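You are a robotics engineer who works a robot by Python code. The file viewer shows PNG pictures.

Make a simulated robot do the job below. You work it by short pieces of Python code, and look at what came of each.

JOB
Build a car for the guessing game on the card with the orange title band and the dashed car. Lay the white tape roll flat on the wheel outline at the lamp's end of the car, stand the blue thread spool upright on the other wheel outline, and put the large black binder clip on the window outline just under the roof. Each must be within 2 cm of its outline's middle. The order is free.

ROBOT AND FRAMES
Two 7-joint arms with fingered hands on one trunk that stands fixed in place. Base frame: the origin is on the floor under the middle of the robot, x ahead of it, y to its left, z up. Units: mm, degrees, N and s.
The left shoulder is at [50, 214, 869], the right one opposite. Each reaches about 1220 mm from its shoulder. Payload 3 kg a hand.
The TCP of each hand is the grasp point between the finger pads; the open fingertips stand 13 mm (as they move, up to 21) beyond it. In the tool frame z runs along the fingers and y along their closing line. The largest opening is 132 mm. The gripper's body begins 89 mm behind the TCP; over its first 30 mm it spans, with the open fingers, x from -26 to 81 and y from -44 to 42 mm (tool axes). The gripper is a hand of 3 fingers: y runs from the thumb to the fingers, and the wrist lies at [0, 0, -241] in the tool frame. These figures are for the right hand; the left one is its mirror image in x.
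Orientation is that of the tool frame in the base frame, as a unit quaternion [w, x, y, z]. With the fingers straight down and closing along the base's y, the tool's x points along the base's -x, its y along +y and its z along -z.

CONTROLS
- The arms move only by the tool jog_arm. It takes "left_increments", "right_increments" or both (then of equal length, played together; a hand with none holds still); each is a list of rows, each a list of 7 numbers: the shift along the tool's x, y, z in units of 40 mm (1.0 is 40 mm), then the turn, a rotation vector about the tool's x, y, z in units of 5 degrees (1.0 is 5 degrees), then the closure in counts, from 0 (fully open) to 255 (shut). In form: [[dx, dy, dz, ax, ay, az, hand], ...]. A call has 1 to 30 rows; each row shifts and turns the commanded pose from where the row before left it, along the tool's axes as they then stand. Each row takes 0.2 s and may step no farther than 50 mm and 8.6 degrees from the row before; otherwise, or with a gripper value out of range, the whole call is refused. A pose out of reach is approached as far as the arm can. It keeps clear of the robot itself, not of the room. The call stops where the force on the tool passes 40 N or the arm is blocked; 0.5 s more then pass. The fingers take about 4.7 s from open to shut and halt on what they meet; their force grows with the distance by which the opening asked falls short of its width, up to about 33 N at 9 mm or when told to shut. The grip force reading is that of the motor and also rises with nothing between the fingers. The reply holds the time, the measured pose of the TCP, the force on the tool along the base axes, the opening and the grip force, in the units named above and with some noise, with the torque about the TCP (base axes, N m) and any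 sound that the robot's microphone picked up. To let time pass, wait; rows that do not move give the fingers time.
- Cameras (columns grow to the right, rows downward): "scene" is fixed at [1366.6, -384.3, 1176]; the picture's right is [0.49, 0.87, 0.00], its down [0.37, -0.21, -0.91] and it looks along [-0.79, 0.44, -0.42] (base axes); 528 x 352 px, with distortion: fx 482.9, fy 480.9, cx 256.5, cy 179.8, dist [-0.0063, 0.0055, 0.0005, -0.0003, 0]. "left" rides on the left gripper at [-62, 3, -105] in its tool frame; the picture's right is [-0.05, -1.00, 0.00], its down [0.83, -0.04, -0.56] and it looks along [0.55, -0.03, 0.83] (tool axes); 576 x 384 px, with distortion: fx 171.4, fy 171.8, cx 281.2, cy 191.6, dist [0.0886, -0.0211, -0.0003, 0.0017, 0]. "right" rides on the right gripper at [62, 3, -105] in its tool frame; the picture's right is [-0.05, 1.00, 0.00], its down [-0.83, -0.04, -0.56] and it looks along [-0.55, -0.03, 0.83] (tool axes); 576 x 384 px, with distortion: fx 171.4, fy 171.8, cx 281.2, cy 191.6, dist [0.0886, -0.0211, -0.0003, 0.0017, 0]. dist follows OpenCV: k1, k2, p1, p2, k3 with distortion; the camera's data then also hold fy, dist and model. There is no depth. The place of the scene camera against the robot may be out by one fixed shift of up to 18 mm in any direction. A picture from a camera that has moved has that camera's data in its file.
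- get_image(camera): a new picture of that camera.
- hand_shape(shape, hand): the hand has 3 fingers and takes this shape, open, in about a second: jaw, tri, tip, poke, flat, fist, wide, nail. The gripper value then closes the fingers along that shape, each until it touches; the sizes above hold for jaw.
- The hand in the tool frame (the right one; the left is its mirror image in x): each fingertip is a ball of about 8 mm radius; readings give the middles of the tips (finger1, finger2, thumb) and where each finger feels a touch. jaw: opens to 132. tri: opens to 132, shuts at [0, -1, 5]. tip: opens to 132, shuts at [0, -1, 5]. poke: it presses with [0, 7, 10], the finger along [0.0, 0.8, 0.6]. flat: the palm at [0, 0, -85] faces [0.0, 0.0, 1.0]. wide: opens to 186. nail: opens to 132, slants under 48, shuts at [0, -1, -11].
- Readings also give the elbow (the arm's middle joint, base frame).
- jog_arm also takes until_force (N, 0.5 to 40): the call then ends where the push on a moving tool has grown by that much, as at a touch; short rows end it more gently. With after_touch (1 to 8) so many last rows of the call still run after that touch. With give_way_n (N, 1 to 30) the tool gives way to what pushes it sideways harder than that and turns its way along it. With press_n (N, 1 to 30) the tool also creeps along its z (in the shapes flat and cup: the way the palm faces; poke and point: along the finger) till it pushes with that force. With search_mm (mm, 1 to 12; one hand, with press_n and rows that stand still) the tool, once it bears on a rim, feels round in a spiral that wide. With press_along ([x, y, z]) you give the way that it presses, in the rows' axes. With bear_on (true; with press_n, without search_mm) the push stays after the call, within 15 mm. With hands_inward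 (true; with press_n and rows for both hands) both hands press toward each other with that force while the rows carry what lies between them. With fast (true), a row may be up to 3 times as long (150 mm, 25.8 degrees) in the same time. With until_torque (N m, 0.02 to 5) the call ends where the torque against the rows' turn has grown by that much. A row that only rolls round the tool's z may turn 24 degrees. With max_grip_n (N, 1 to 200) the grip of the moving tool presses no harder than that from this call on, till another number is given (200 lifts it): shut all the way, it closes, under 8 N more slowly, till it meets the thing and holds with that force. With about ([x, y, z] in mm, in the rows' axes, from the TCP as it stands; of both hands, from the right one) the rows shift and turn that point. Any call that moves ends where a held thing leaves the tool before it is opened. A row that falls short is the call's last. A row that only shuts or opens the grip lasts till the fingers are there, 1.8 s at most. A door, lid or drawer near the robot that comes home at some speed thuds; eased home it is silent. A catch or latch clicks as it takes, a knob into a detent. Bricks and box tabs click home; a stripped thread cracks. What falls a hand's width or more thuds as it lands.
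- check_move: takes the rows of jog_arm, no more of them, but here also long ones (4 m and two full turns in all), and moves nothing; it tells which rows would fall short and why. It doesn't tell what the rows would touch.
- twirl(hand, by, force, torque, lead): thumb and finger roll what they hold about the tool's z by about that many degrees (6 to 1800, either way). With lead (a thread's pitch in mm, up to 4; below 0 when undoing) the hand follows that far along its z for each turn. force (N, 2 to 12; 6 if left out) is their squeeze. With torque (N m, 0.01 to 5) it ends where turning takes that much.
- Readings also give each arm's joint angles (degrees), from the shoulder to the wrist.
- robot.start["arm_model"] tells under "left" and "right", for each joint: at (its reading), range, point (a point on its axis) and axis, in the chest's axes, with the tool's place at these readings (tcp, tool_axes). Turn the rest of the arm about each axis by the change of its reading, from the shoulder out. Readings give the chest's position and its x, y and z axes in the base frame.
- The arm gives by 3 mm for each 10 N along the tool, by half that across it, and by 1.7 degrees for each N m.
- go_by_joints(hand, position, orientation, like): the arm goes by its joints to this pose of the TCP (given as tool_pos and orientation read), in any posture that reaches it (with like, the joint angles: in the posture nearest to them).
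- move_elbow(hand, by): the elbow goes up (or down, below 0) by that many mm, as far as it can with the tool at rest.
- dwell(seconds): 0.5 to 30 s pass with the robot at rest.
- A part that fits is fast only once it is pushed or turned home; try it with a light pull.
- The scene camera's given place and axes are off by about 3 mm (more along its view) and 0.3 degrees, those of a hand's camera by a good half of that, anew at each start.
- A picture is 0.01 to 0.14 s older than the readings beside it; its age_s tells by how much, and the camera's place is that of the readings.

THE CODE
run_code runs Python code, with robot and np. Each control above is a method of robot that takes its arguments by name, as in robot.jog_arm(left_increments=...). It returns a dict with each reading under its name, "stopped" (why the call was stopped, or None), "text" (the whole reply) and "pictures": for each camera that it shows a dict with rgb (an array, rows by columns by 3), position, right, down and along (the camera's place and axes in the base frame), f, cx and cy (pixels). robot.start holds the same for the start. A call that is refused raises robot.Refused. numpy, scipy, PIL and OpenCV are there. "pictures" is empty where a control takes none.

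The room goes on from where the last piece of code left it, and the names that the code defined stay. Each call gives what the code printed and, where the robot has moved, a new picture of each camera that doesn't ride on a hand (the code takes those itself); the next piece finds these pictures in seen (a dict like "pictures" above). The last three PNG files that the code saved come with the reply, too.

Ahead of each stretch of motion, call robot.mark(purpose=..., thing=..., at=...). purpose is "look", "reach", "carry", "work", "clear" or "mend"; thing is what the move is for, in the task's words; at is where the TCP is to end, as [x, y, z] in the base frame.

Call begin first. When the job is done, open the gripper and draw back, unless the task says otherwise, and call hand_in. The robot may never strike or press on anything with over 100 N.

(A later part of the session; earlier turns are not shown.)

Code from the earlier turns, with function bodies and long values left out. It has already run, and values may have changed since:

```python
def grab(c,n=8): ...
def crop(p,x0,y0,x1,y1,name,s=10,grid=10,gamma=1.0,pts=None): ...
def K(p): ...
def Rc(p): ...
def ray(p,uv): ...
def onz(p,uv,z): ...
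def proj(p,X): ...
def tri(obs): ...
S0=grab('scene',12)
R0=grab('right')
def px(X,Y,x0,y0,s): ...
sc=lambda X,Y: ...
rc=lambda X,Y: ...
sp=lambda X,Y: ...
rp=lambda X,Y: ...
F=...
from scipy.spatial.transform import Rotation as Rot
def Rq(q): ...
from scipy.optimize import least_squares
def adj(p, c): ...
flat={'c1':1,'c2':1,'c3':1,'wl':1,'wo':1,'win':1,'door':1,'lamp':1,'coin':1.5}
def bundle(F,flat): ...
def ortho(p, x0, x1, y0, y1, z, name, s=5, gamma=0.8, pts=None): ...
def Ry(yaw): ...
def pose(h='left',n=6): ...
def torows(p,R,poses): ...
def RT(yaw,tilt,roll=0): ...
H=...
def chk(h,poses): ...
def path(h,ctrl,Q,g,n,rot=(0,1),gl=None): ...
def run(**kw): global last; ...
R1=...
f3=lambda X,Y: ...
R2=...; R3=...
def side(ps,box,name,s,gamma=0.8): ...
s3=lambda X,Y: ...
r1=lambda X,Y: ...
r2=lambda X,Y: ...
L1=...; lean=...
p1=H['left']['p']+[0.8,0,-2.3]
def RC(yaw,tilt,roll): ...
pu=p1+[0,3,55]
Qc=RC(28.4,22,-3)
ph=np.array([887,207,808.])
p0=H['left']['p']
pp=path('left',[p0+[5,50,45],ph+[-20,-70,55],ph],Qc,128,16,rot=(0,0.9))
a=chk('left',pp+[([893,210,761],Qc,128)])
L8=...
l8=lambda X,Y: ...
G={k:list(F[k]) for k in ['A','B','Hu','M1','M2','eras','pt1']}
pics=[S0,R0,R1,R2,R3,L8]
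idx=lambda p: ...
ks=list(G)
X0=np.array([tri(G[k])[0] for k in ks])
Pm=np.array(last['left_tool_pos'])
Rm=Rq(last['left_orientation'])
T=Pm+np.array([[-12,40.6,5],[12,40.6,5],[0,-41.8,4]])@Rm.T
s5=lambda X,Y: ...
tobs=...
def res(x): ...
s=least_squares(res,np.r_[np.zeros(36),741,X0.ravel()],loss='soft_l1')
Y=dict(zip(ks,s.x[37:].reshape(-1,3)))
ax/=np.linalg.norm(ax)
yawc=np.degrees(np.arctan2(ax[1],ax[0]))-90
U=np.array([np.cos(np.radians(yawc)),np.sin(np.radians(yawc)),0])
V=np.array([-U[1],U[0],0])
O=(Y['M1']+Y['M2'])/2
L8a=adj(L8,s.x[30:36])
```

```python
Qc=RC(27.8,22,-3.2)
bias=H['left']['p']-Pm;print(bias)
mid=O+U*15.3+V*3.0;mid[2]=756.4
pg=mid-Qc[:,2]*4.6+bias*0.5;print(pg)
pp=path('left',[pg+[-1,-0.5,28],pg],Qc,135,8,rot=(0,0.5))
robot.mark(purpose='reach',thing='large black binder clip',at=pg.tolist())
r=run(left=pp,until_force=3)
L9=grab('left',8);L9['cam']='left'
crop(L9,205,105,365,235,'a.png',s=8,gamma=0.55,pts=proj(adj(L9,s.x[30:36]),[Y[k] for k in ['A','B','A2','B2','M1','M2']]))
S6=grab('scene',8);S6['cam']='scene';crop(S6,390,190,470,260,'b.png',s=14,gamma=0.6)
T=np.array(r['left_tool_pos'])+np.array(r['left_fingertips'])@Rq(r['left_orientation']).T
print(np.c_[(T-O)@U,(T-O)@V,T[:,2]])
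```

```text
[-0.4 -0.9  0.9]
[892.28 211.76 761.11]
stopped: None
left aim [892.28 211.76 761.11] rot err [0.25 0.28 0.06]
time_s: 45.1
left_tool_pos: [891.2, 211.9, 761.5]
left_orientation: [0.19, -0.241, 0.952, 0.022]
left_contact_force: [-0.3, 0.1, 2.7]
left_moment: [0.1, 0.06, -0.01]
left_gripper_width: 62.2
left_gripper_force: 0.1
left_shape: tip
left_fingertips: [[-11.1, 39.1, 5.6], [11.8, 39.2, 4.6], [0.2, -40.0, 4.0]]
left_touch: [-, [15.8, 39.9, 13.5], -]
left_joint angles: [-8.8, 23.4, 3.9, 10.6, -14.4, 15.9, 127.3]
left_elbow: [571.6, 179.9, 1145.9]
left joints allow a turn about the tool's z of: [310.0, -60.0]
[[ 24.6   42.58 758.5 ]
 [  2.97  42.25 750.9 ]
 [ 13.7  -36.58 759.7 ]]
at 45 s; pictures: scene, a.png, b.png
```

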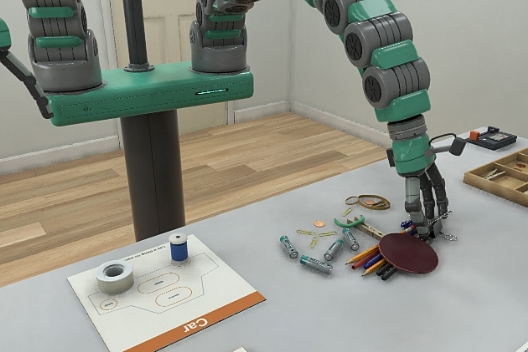

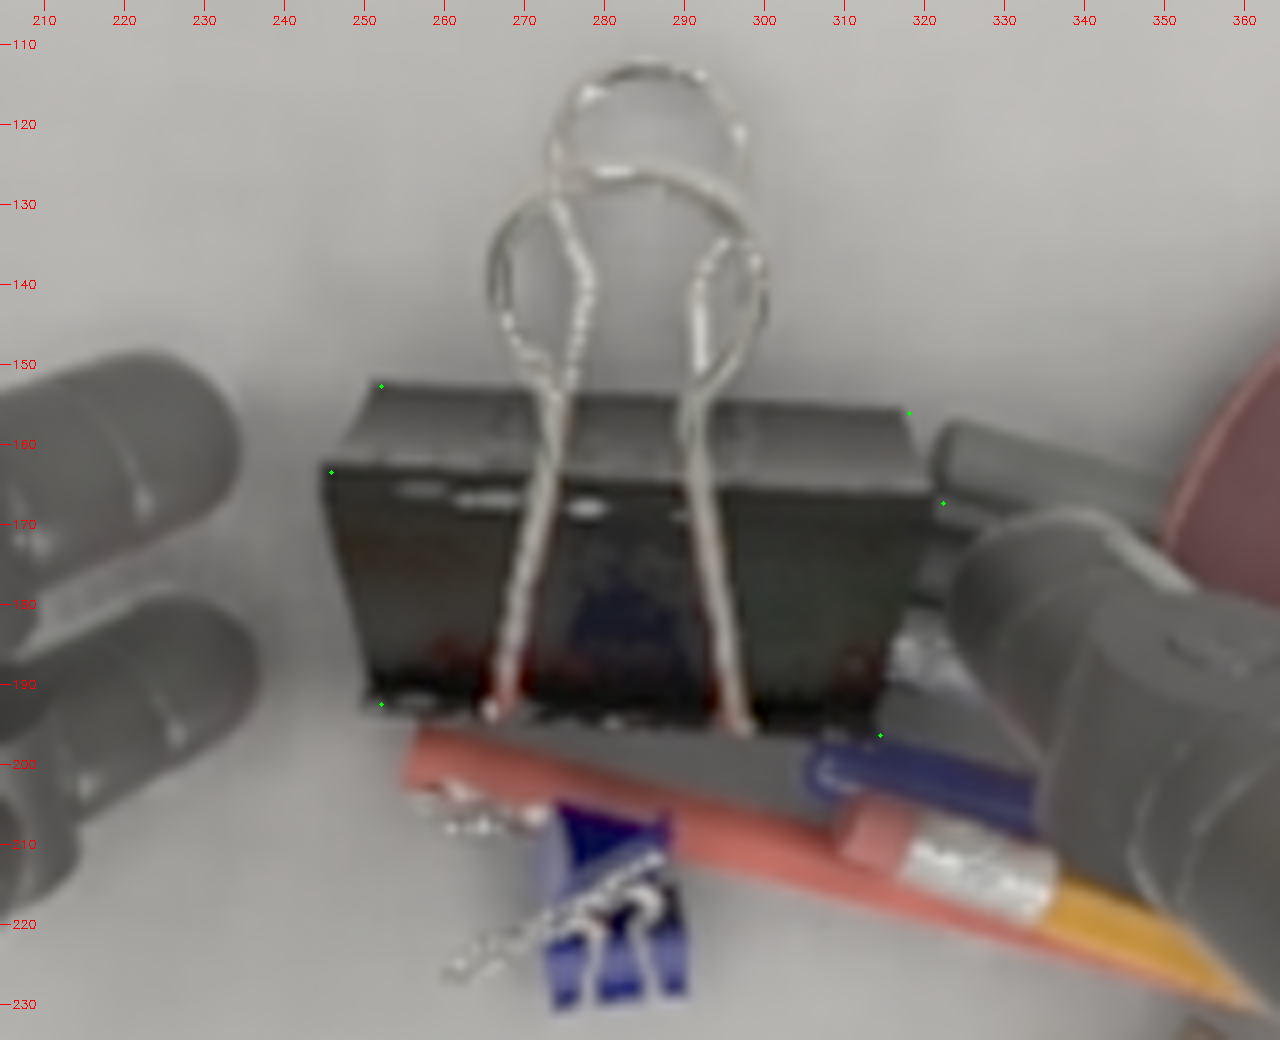

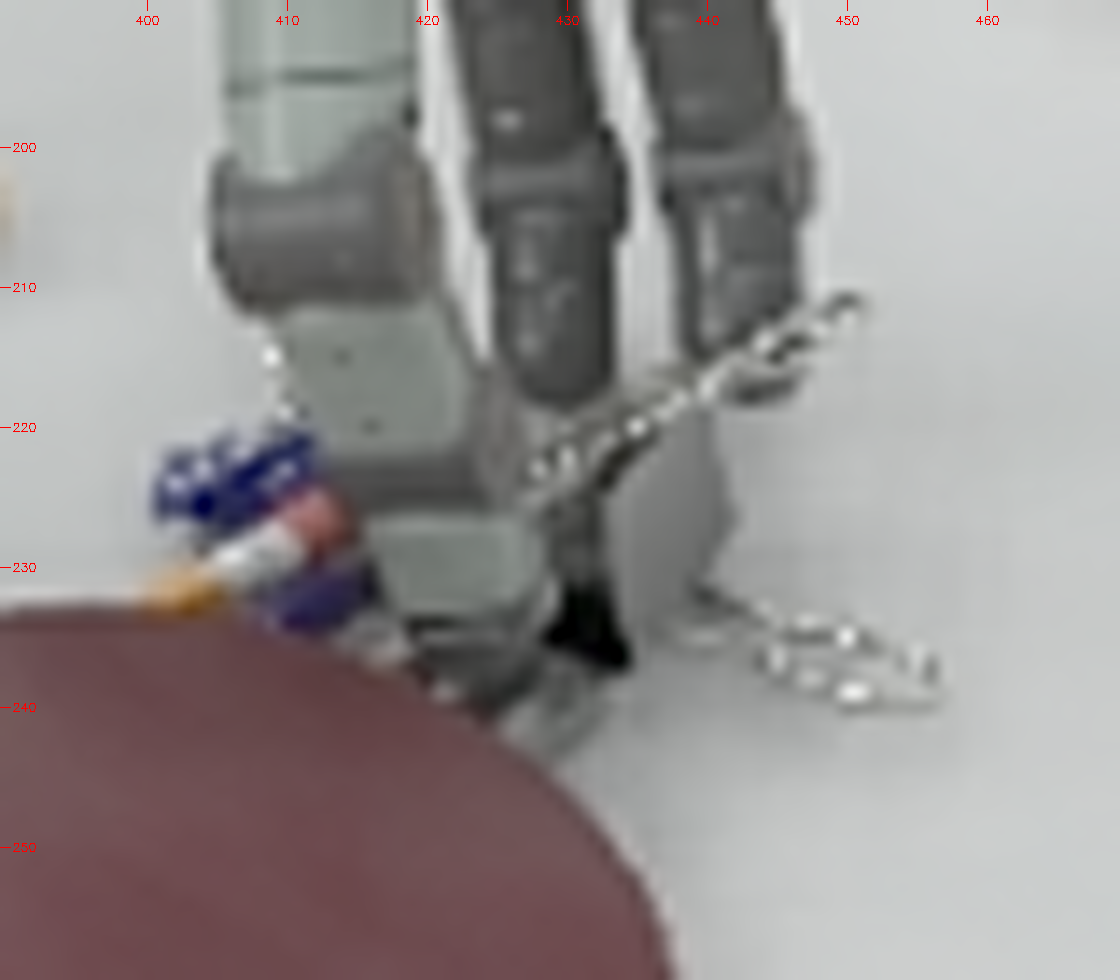

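```python
pg2=pg+U*1.9-V*1.3+[0,0,0.6]
r=run(left=[(pg2,Qc,255),(pg2,Qc,255),(pg2,Qc,255)],max_grip_n=6)
L10=grab('left',6);L10['cam']='left'
side([L9,L10],(215,105,355,235),'a.png',6,gamma=0.55)
S7=grab('scene',6);S7['cam']='scene';side([S6,S7],(390,190,470,260),'b.png',10,gamma=0.6)
T=np.array(r['left_tool_pos'])+np.array(r['left_fingertips'])@Rq(r['left_orientation']).T
print(np.c_[(T-O)@U,(T-O)@V,T[:,2]])
```

```text
stopped: None
left aim [894.56 211.49 761.71] rot err [0.14 0.25 0.03]
time_s: 46.2
left_tool_pos: [895.0, 210.4, 760.2]
left_orientation: [0.19, -0.241, 0.952, 0.021]
left_contact_force: [0.1, 0.4, -0.3]
left_mean force: [0.0, 0.2, 0.43]
left_moment: [0.03, 0.0, 0.02]
left_gripper_width: 46.2
left_gripper_force: 6.1
left_shape: tip
left_fingertips: [[-12.2, 31.8, 5.9], [12.1, 31.1, 4.7], [0.0, -31.9, 4.1]]
left_touch: [[-10.1, 23.7, 4.6], [9.9, 23.6, 8.3], [0.7, -26.5, -2.2]]
left_joint angles: [-8.8, 23.6, 3.9, 10.2, -14.1, 16.1, 127.1]
left_elbow: [571.2, 176.9, 1141.9]
left joints allow a turn about the tool's z of: [310.0, -60.0]
[[ 28.42  32.2  757.62]
 [  5.42  31.04 749.74]
 [ 16.56 -31.59 758.04]]
at 47 s; pictures: scene, a.png, b.png
```

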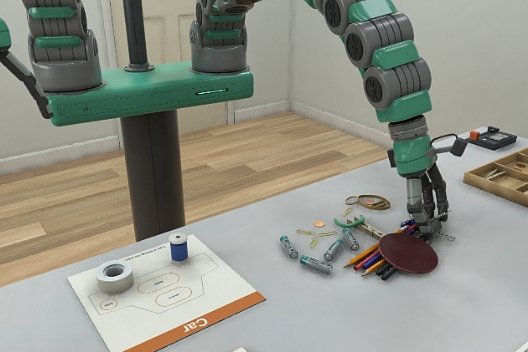

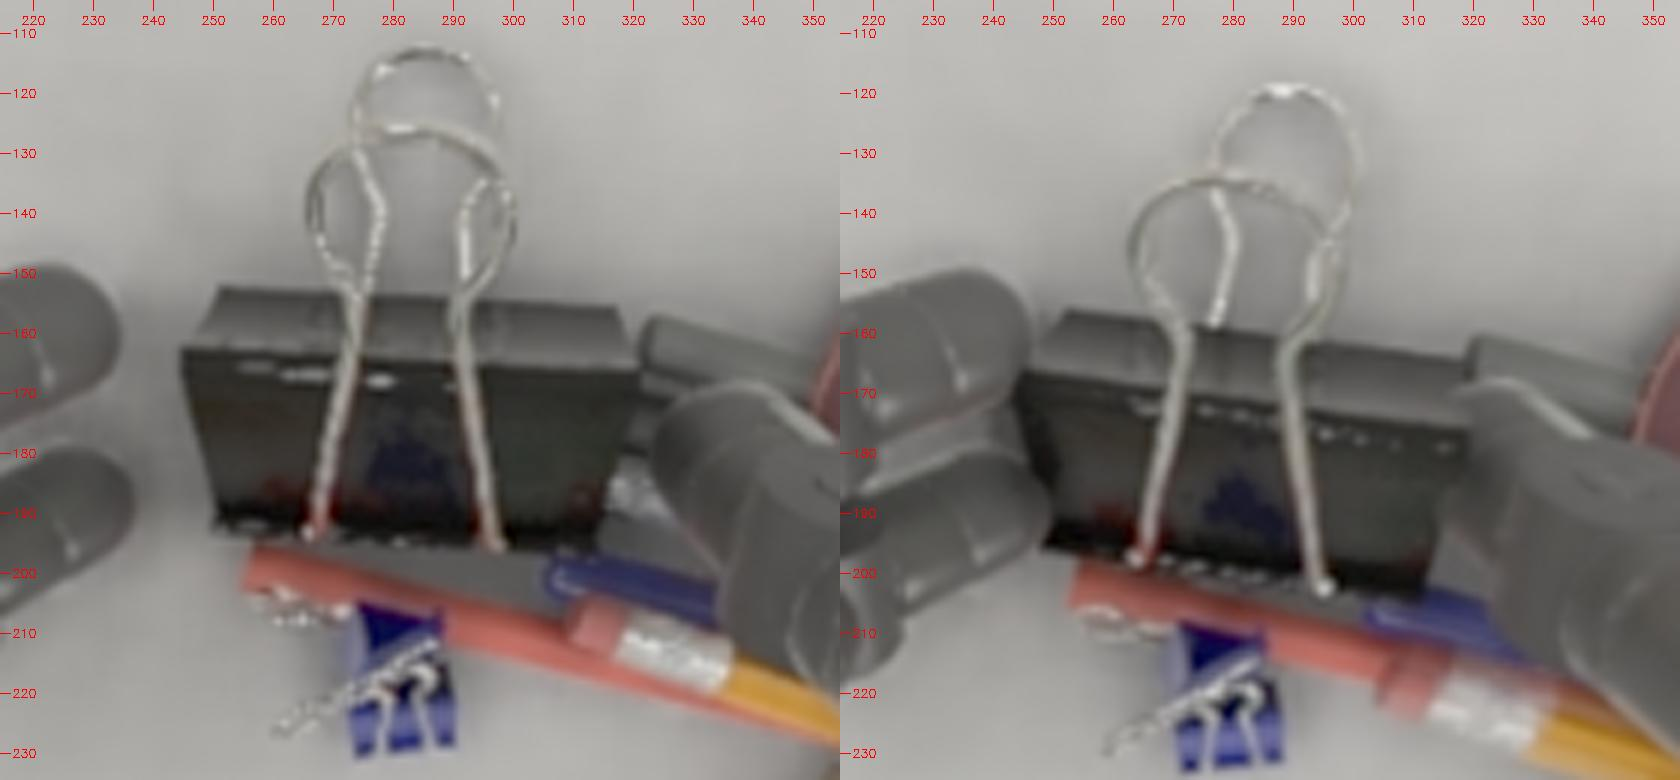

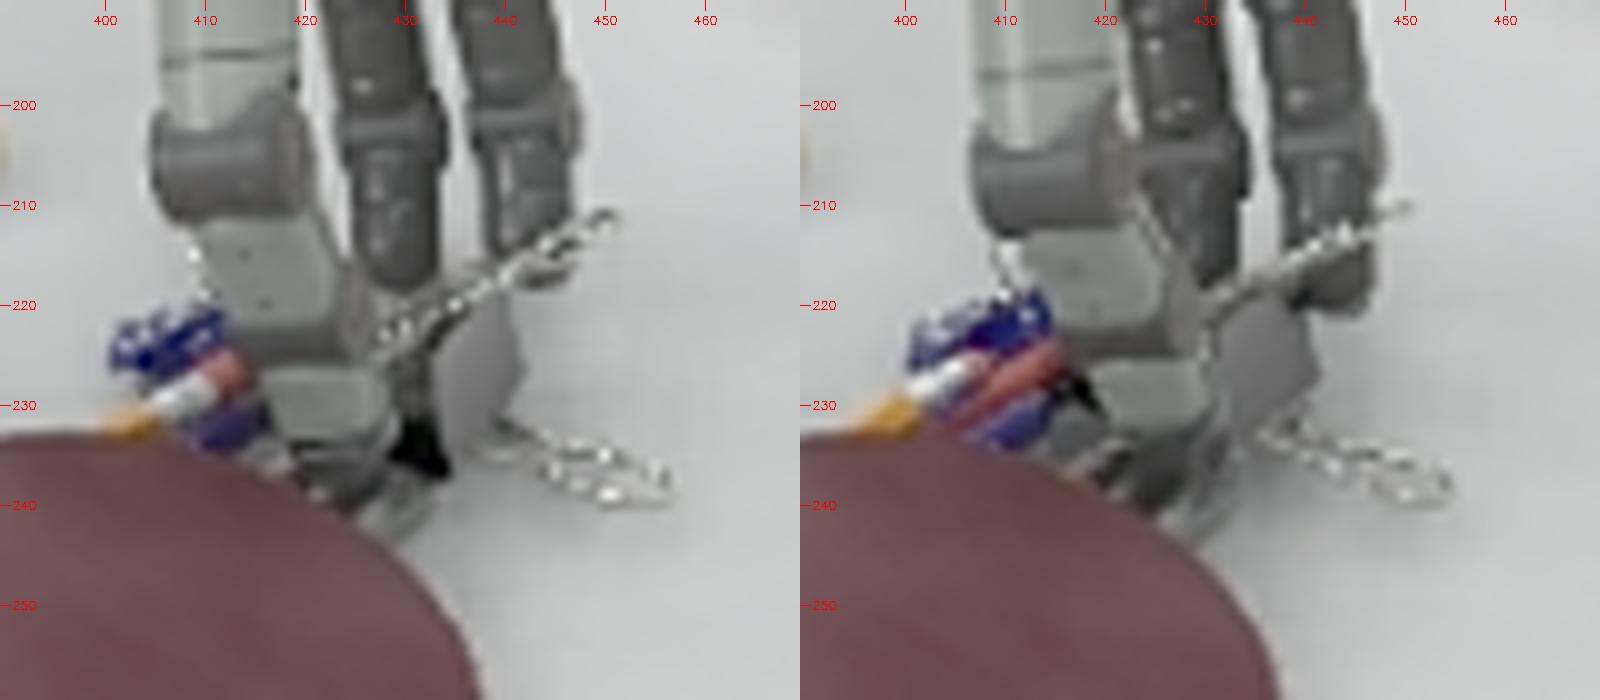

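```python
L11=grab('left',6);L11['cam']='left'
side([L10,L11],(215,105,355,255),'a.png',6,gamma=0.55)
S8=grab('scene',6);S8['cam']='scene';side([S6,S8],(335,185,470,290),'b.png',6,gamma=0.6)
crop(L11,0,0,576,384,'c.png',s=3,grid=50,gamma=0.8)
```

```text
at 47 s; pictures: a.png, b.png, c.png
```

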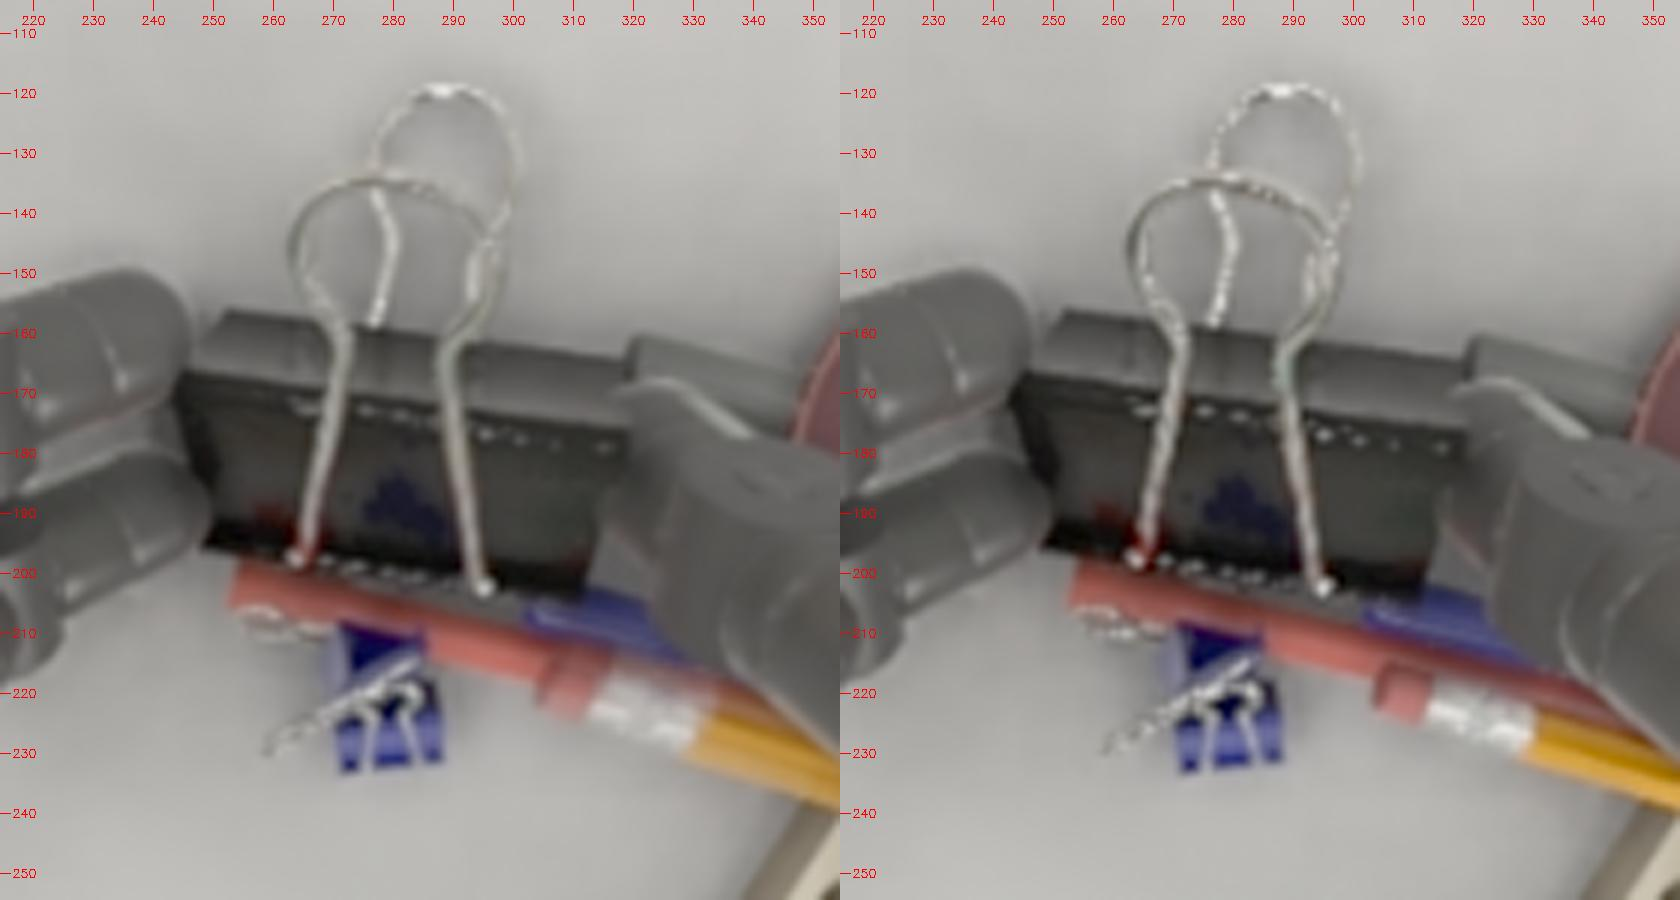

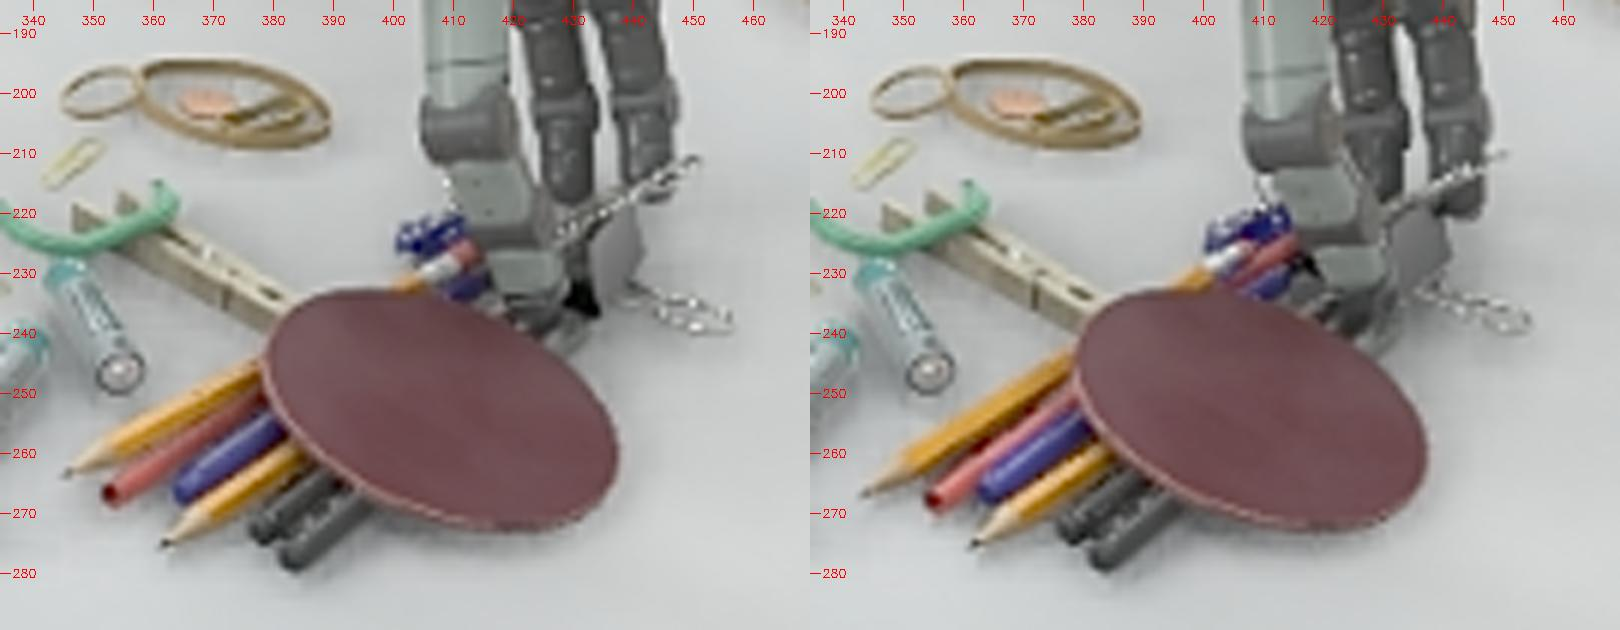

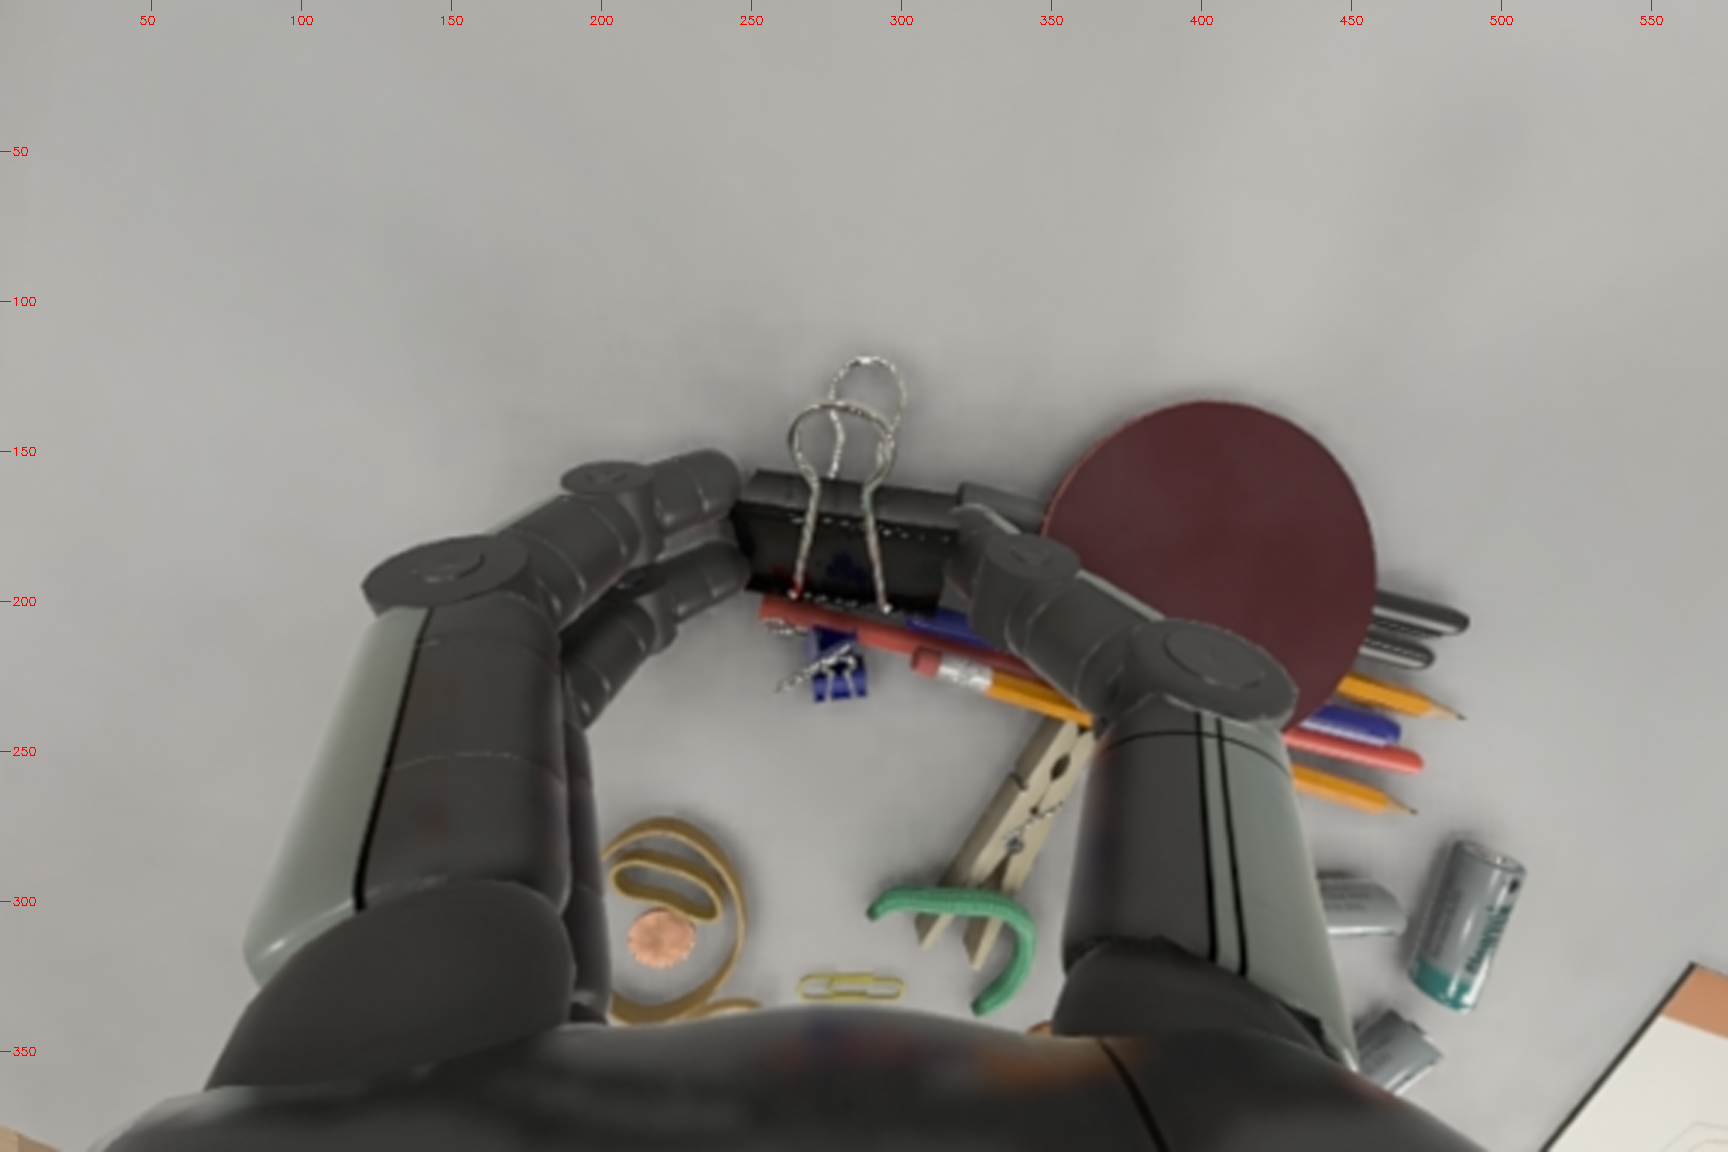

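```python
pu=pg2+[0,1,32]
robot.mark(purpose='carry',thing='large black binder clip',at=[846,-230,762])
r=run(left=path('left',[pu],Qc,255,6))
L12=grab('left',5);L12['cam']='left'
side([L11,L12],(215,105,355,235),'a.png',6,gamma=0.55)
S9=grab('scene',5);S9['cam']='scene';crop(S9,390,175,470,255,'b.png',s=13,gamma=0.6)
crop(L12,230,110,335,215,'c.png',s=10,gamma=0.55)
```

```text
stopped: None
left aim [894.56 212.49 793.71] rot err [0.12 0.23 0.17]
time_s: 48.1
left_tool_pos: [894.4, 211.3, 793.6]
left_orientation: [0.19, -0.242, 0.951, 0.021]
left_contact_force: [-0.1, 0.8, -0.6]
left_moment: [0.01, 0.03, 0.01]
left_gripper_width: 35.8
left_gripper_force: 6.6
left_shape: tip
left_fingertips: [[-12.0, 23.8, 4.8], [11.6, 28.1, 4.9], [-0.7, -25.6, 4.3]]
left_touch: [[-5.2, 22.8, 4.7], [9.1, 27.7, 14.1], [-0.1, -21.6, 4.4]]
left_joint angles: [-8.8, 22.8, 4.0, 10.0, -13.9, 17.1, 126.3]
left_elbow: [565.7, 180.9, 1165.8]
left joints allow a turn about the tool's z of: [310.0, -60.0]
at 48 s; pictures: scene, a.png, b.png, c.png
```

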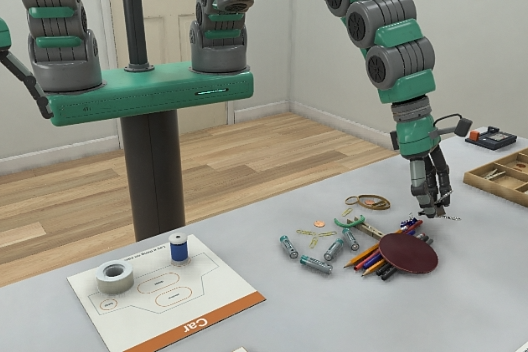

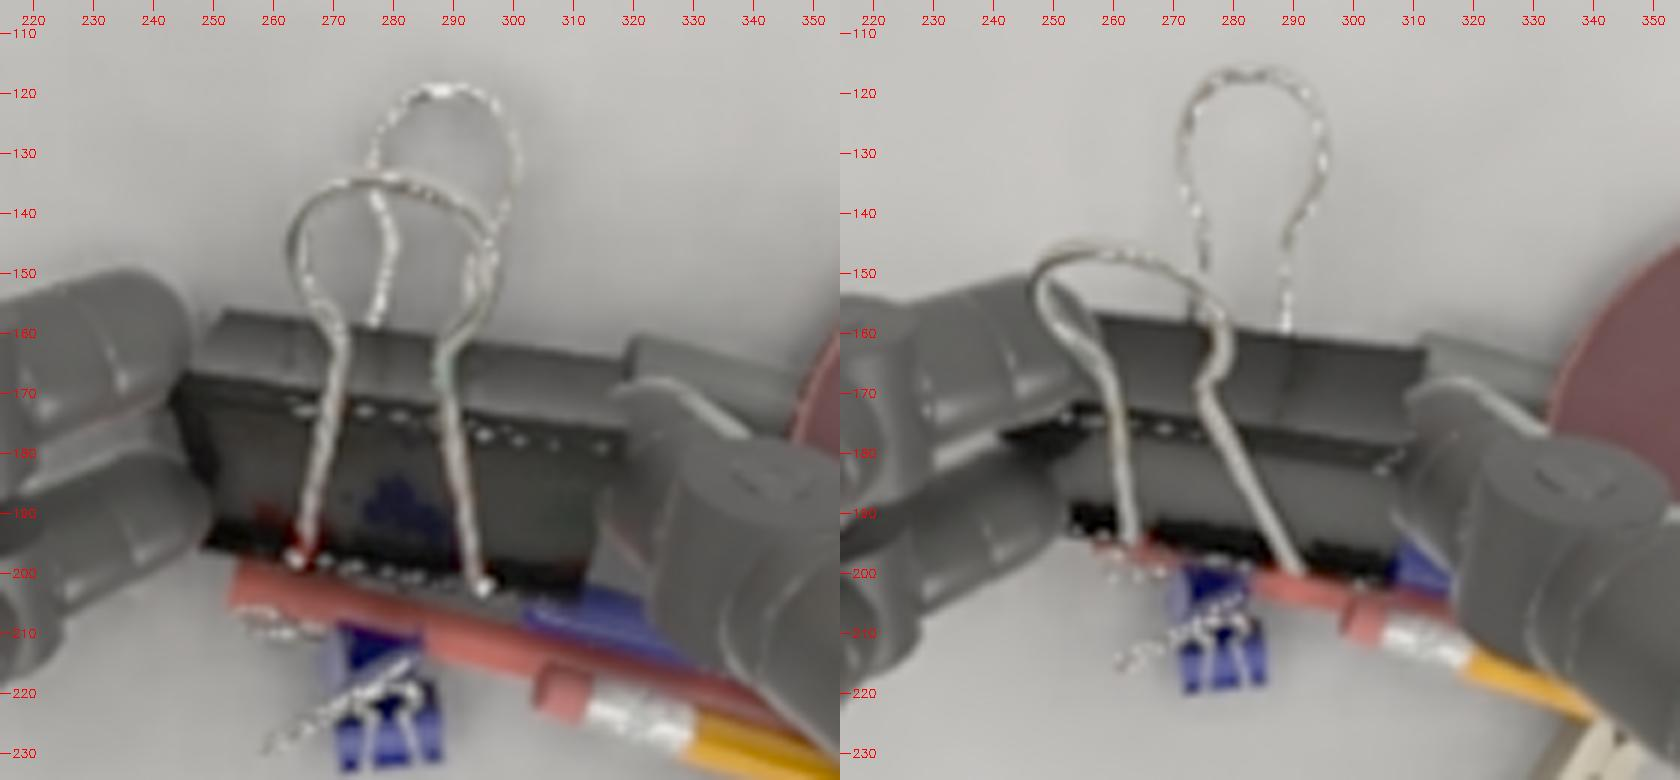

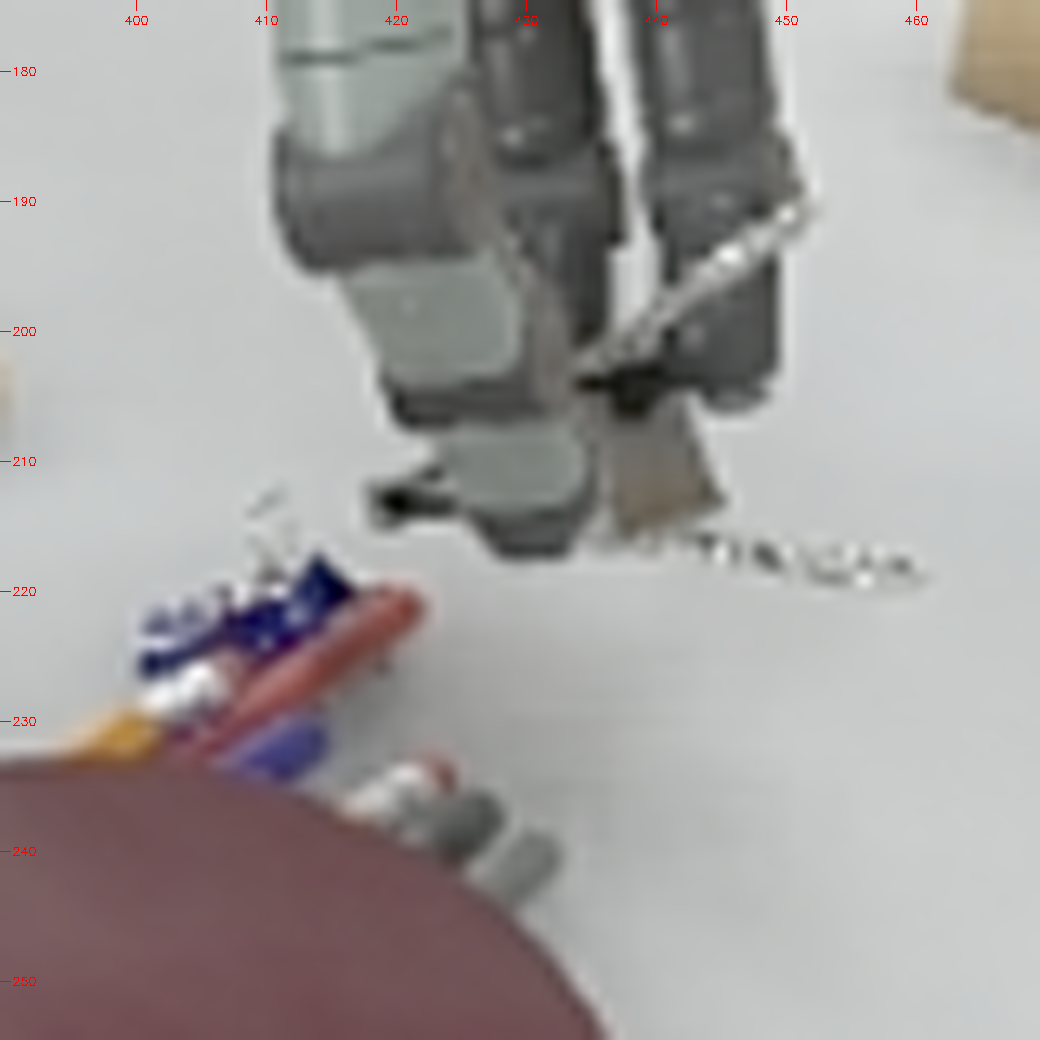

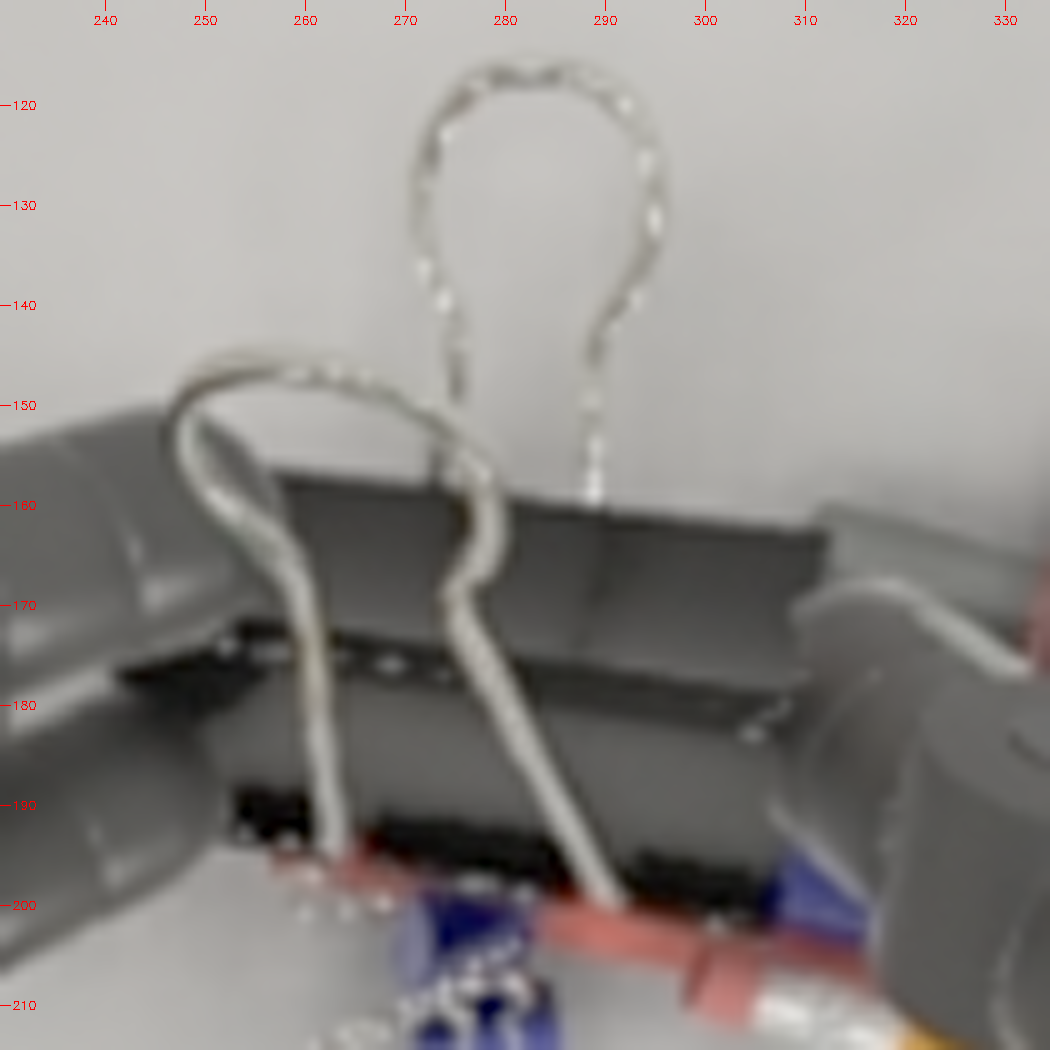

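```python
L13=grab('left',6);L13['cam']='left'
side([L12,L13],(215,105,355,235),'a.png',6,gamma=0.55)
S10=grab('scene',6);S10['cam']='scene';crop(S10,390,175,470,255,'b.png',s=13,gamma=0.6)
cS=s.x[:6].copy();cL=s.x[30:36].copy()
# clip model: u from the mouth to the handles, v along the body, w up, as it lies flat
Mdl={'M1':(0,-25.3,2.5),'M2':(0,25.3,2.5),'A':(23,-25.3,22),'B':(23,25.3,22),'A2':(31,-25.3,1.8),'B2':(31,25.3,1.8),'Hu':(42.3,0,45.3),'Hl':(60.6,0,0.6)}
def fitclip(obs,x0):
    def rs(x):
        R=Rot.from_euler('ZXY',x[3:],degrees=True).as_matrix()
        return np.concatenate([proj(p,x[:3]+R@np.array(Mdl[k]))[0]-uv for k,p,uv in obs])
    z=least_squares(rs,x0,loss='soft_l1');print('fit',z.x,z.fun.round(1));return z.x[:3],Rot.from_euler('ZXY',z.x[3:],degrees=True).as_matrix()
la=adj(L12,cL);sa=adj(S9,cS);l12=lambda X,Y:px(X,Y,230,110,10);s9=lambda X,Y:px(X,Y,390,175,13)
co,cRm=fitclip([('B',la,l12(115,677)),('A2',la,l12(830,535)),('M2',la,l12(230,840)),('M1',la,l12(778,935)),('Hl',la,l12(545,75)),('Hu',la,l12(315,372)),('Hu',sa,s9(815,203)),('Hl',sa,s9(925,575)),('M1',sa,s9(378,500)),('B2',sa,s9(725,503))],[880,203,775,28,-15,0])
Pm=np.array(last['left_tool_pos']);Rm=Rq(last['left_orientation'])
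for k in Mdl: w=co+cRm@np.array(Mdl[k]);print(k,w,Rm.T@(w-Pm))
```

```text
fit [880.04 203.15 772.52  25.44 -18.39  -6.79] [-2.3 -6.3  1.7 -0.4 -2.3  0.1  2.1 -0.8 -0.1  0.3 -0.1  0.2 -1.1 -0.
 -1.4  0.1 -1.1 -0.1 -1.3  0.3]
M1 [889.75 182.06 782.85] [ 21.   -23.05   4.47]
M2 [869.12 225.41 766.89] [24.03 25.68 17.74]
A [905.3  197.17 803.81] [ -6.23 -18.1   -7.5 ]
B [884.67 240.53 787.84] [-3.2  30.63  5.77]
A2 [917.22 196.16 785.67] [ -8.7  -23.63  13.37]
B2 [896.59 239.52 769.71] [-5.67 25.11 26.64]
Hu [906.35 233.14 819.95] [-29.37  12.29 -17.34]
Hl [933.26 231.19 779.88] [-35.4    0.05  28.99]
at 48 s; pictures: a.png, b.png
```

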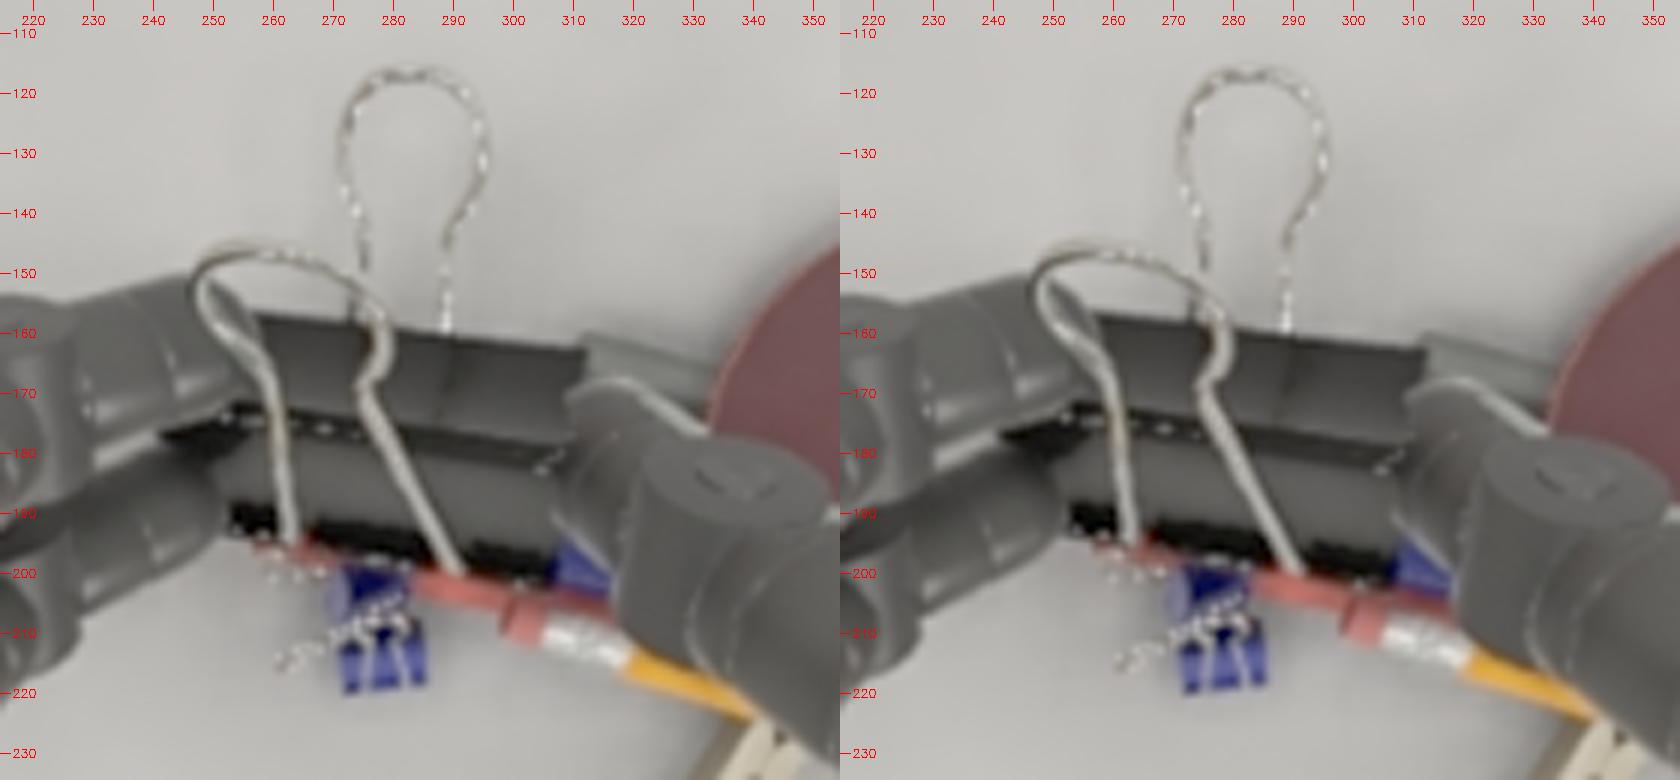

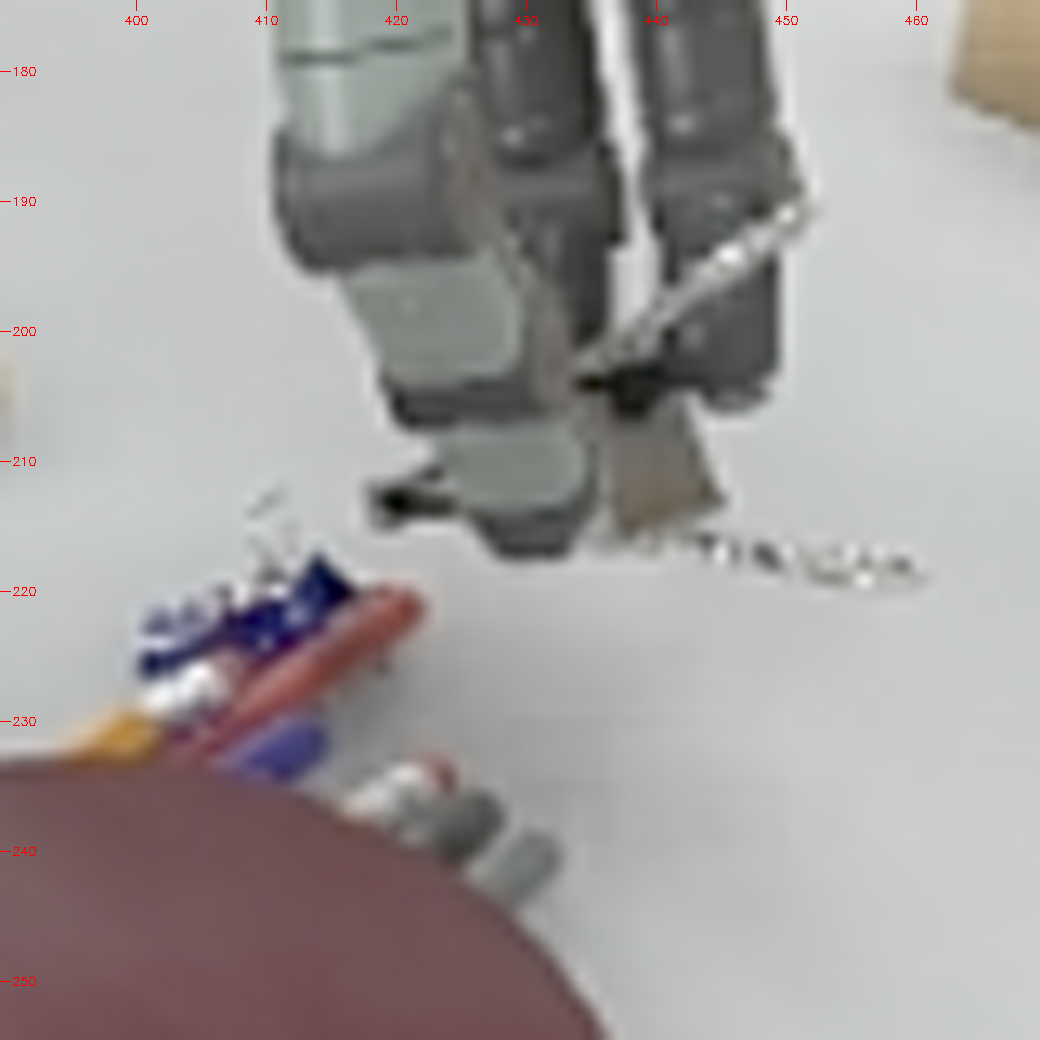

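```python
r=robot.dwell(seconds=1.5)
print('\n'.join(l for l in r['text'].split('\n') if not l.startswith(('right','chest'))))
L14=grab('left',6);L14['cam']='left'
side([L13,L14],(215,105,355,235),'a.png',6,gamma=0.55)
print(np.abs(L14['rgb'][110:205,240:320]-L13['rgb'][110:205,240:320]).mean(),np.abs(L12['rgb'][110:205,240:320]-L13['rgb'][110:205,240:320]).mean())
```

```text
time_s: 49.6
left_tool_pos: [894.4, 211.4, 793.4]
left_orientation: [0.19, -0.242, 0.951, 0.021]
left_contact_force: [0.7, -0.2, -0.7]
left_mean force: [-0.17, -0.1, -0.09]
left_moment: [0.01, -0.01, 0.03]
left_gripper_width: 35.8
left_gripper_force: 6.1
left_shape: tip
left_fingertips: [[-12.0, 23.8, 4.8], [11.6, 28.1, 4.9], [-0.7, -25.6, 4.3]]
left_touch: [[-5.8, 22.8, 4.8], [9.4, 27.4, 14.0], [-0.4, -22.1, 4.3]]
left_joint angles: [-8.8, 22.8, 4.0, 10.0, -13.9, 17.1, 126.3]
left_elbow: [565.7, 180.9, 1165.8]
0.8104312865497078 0.3806637426900585
at 50 s; pictures: scene, a.png
```

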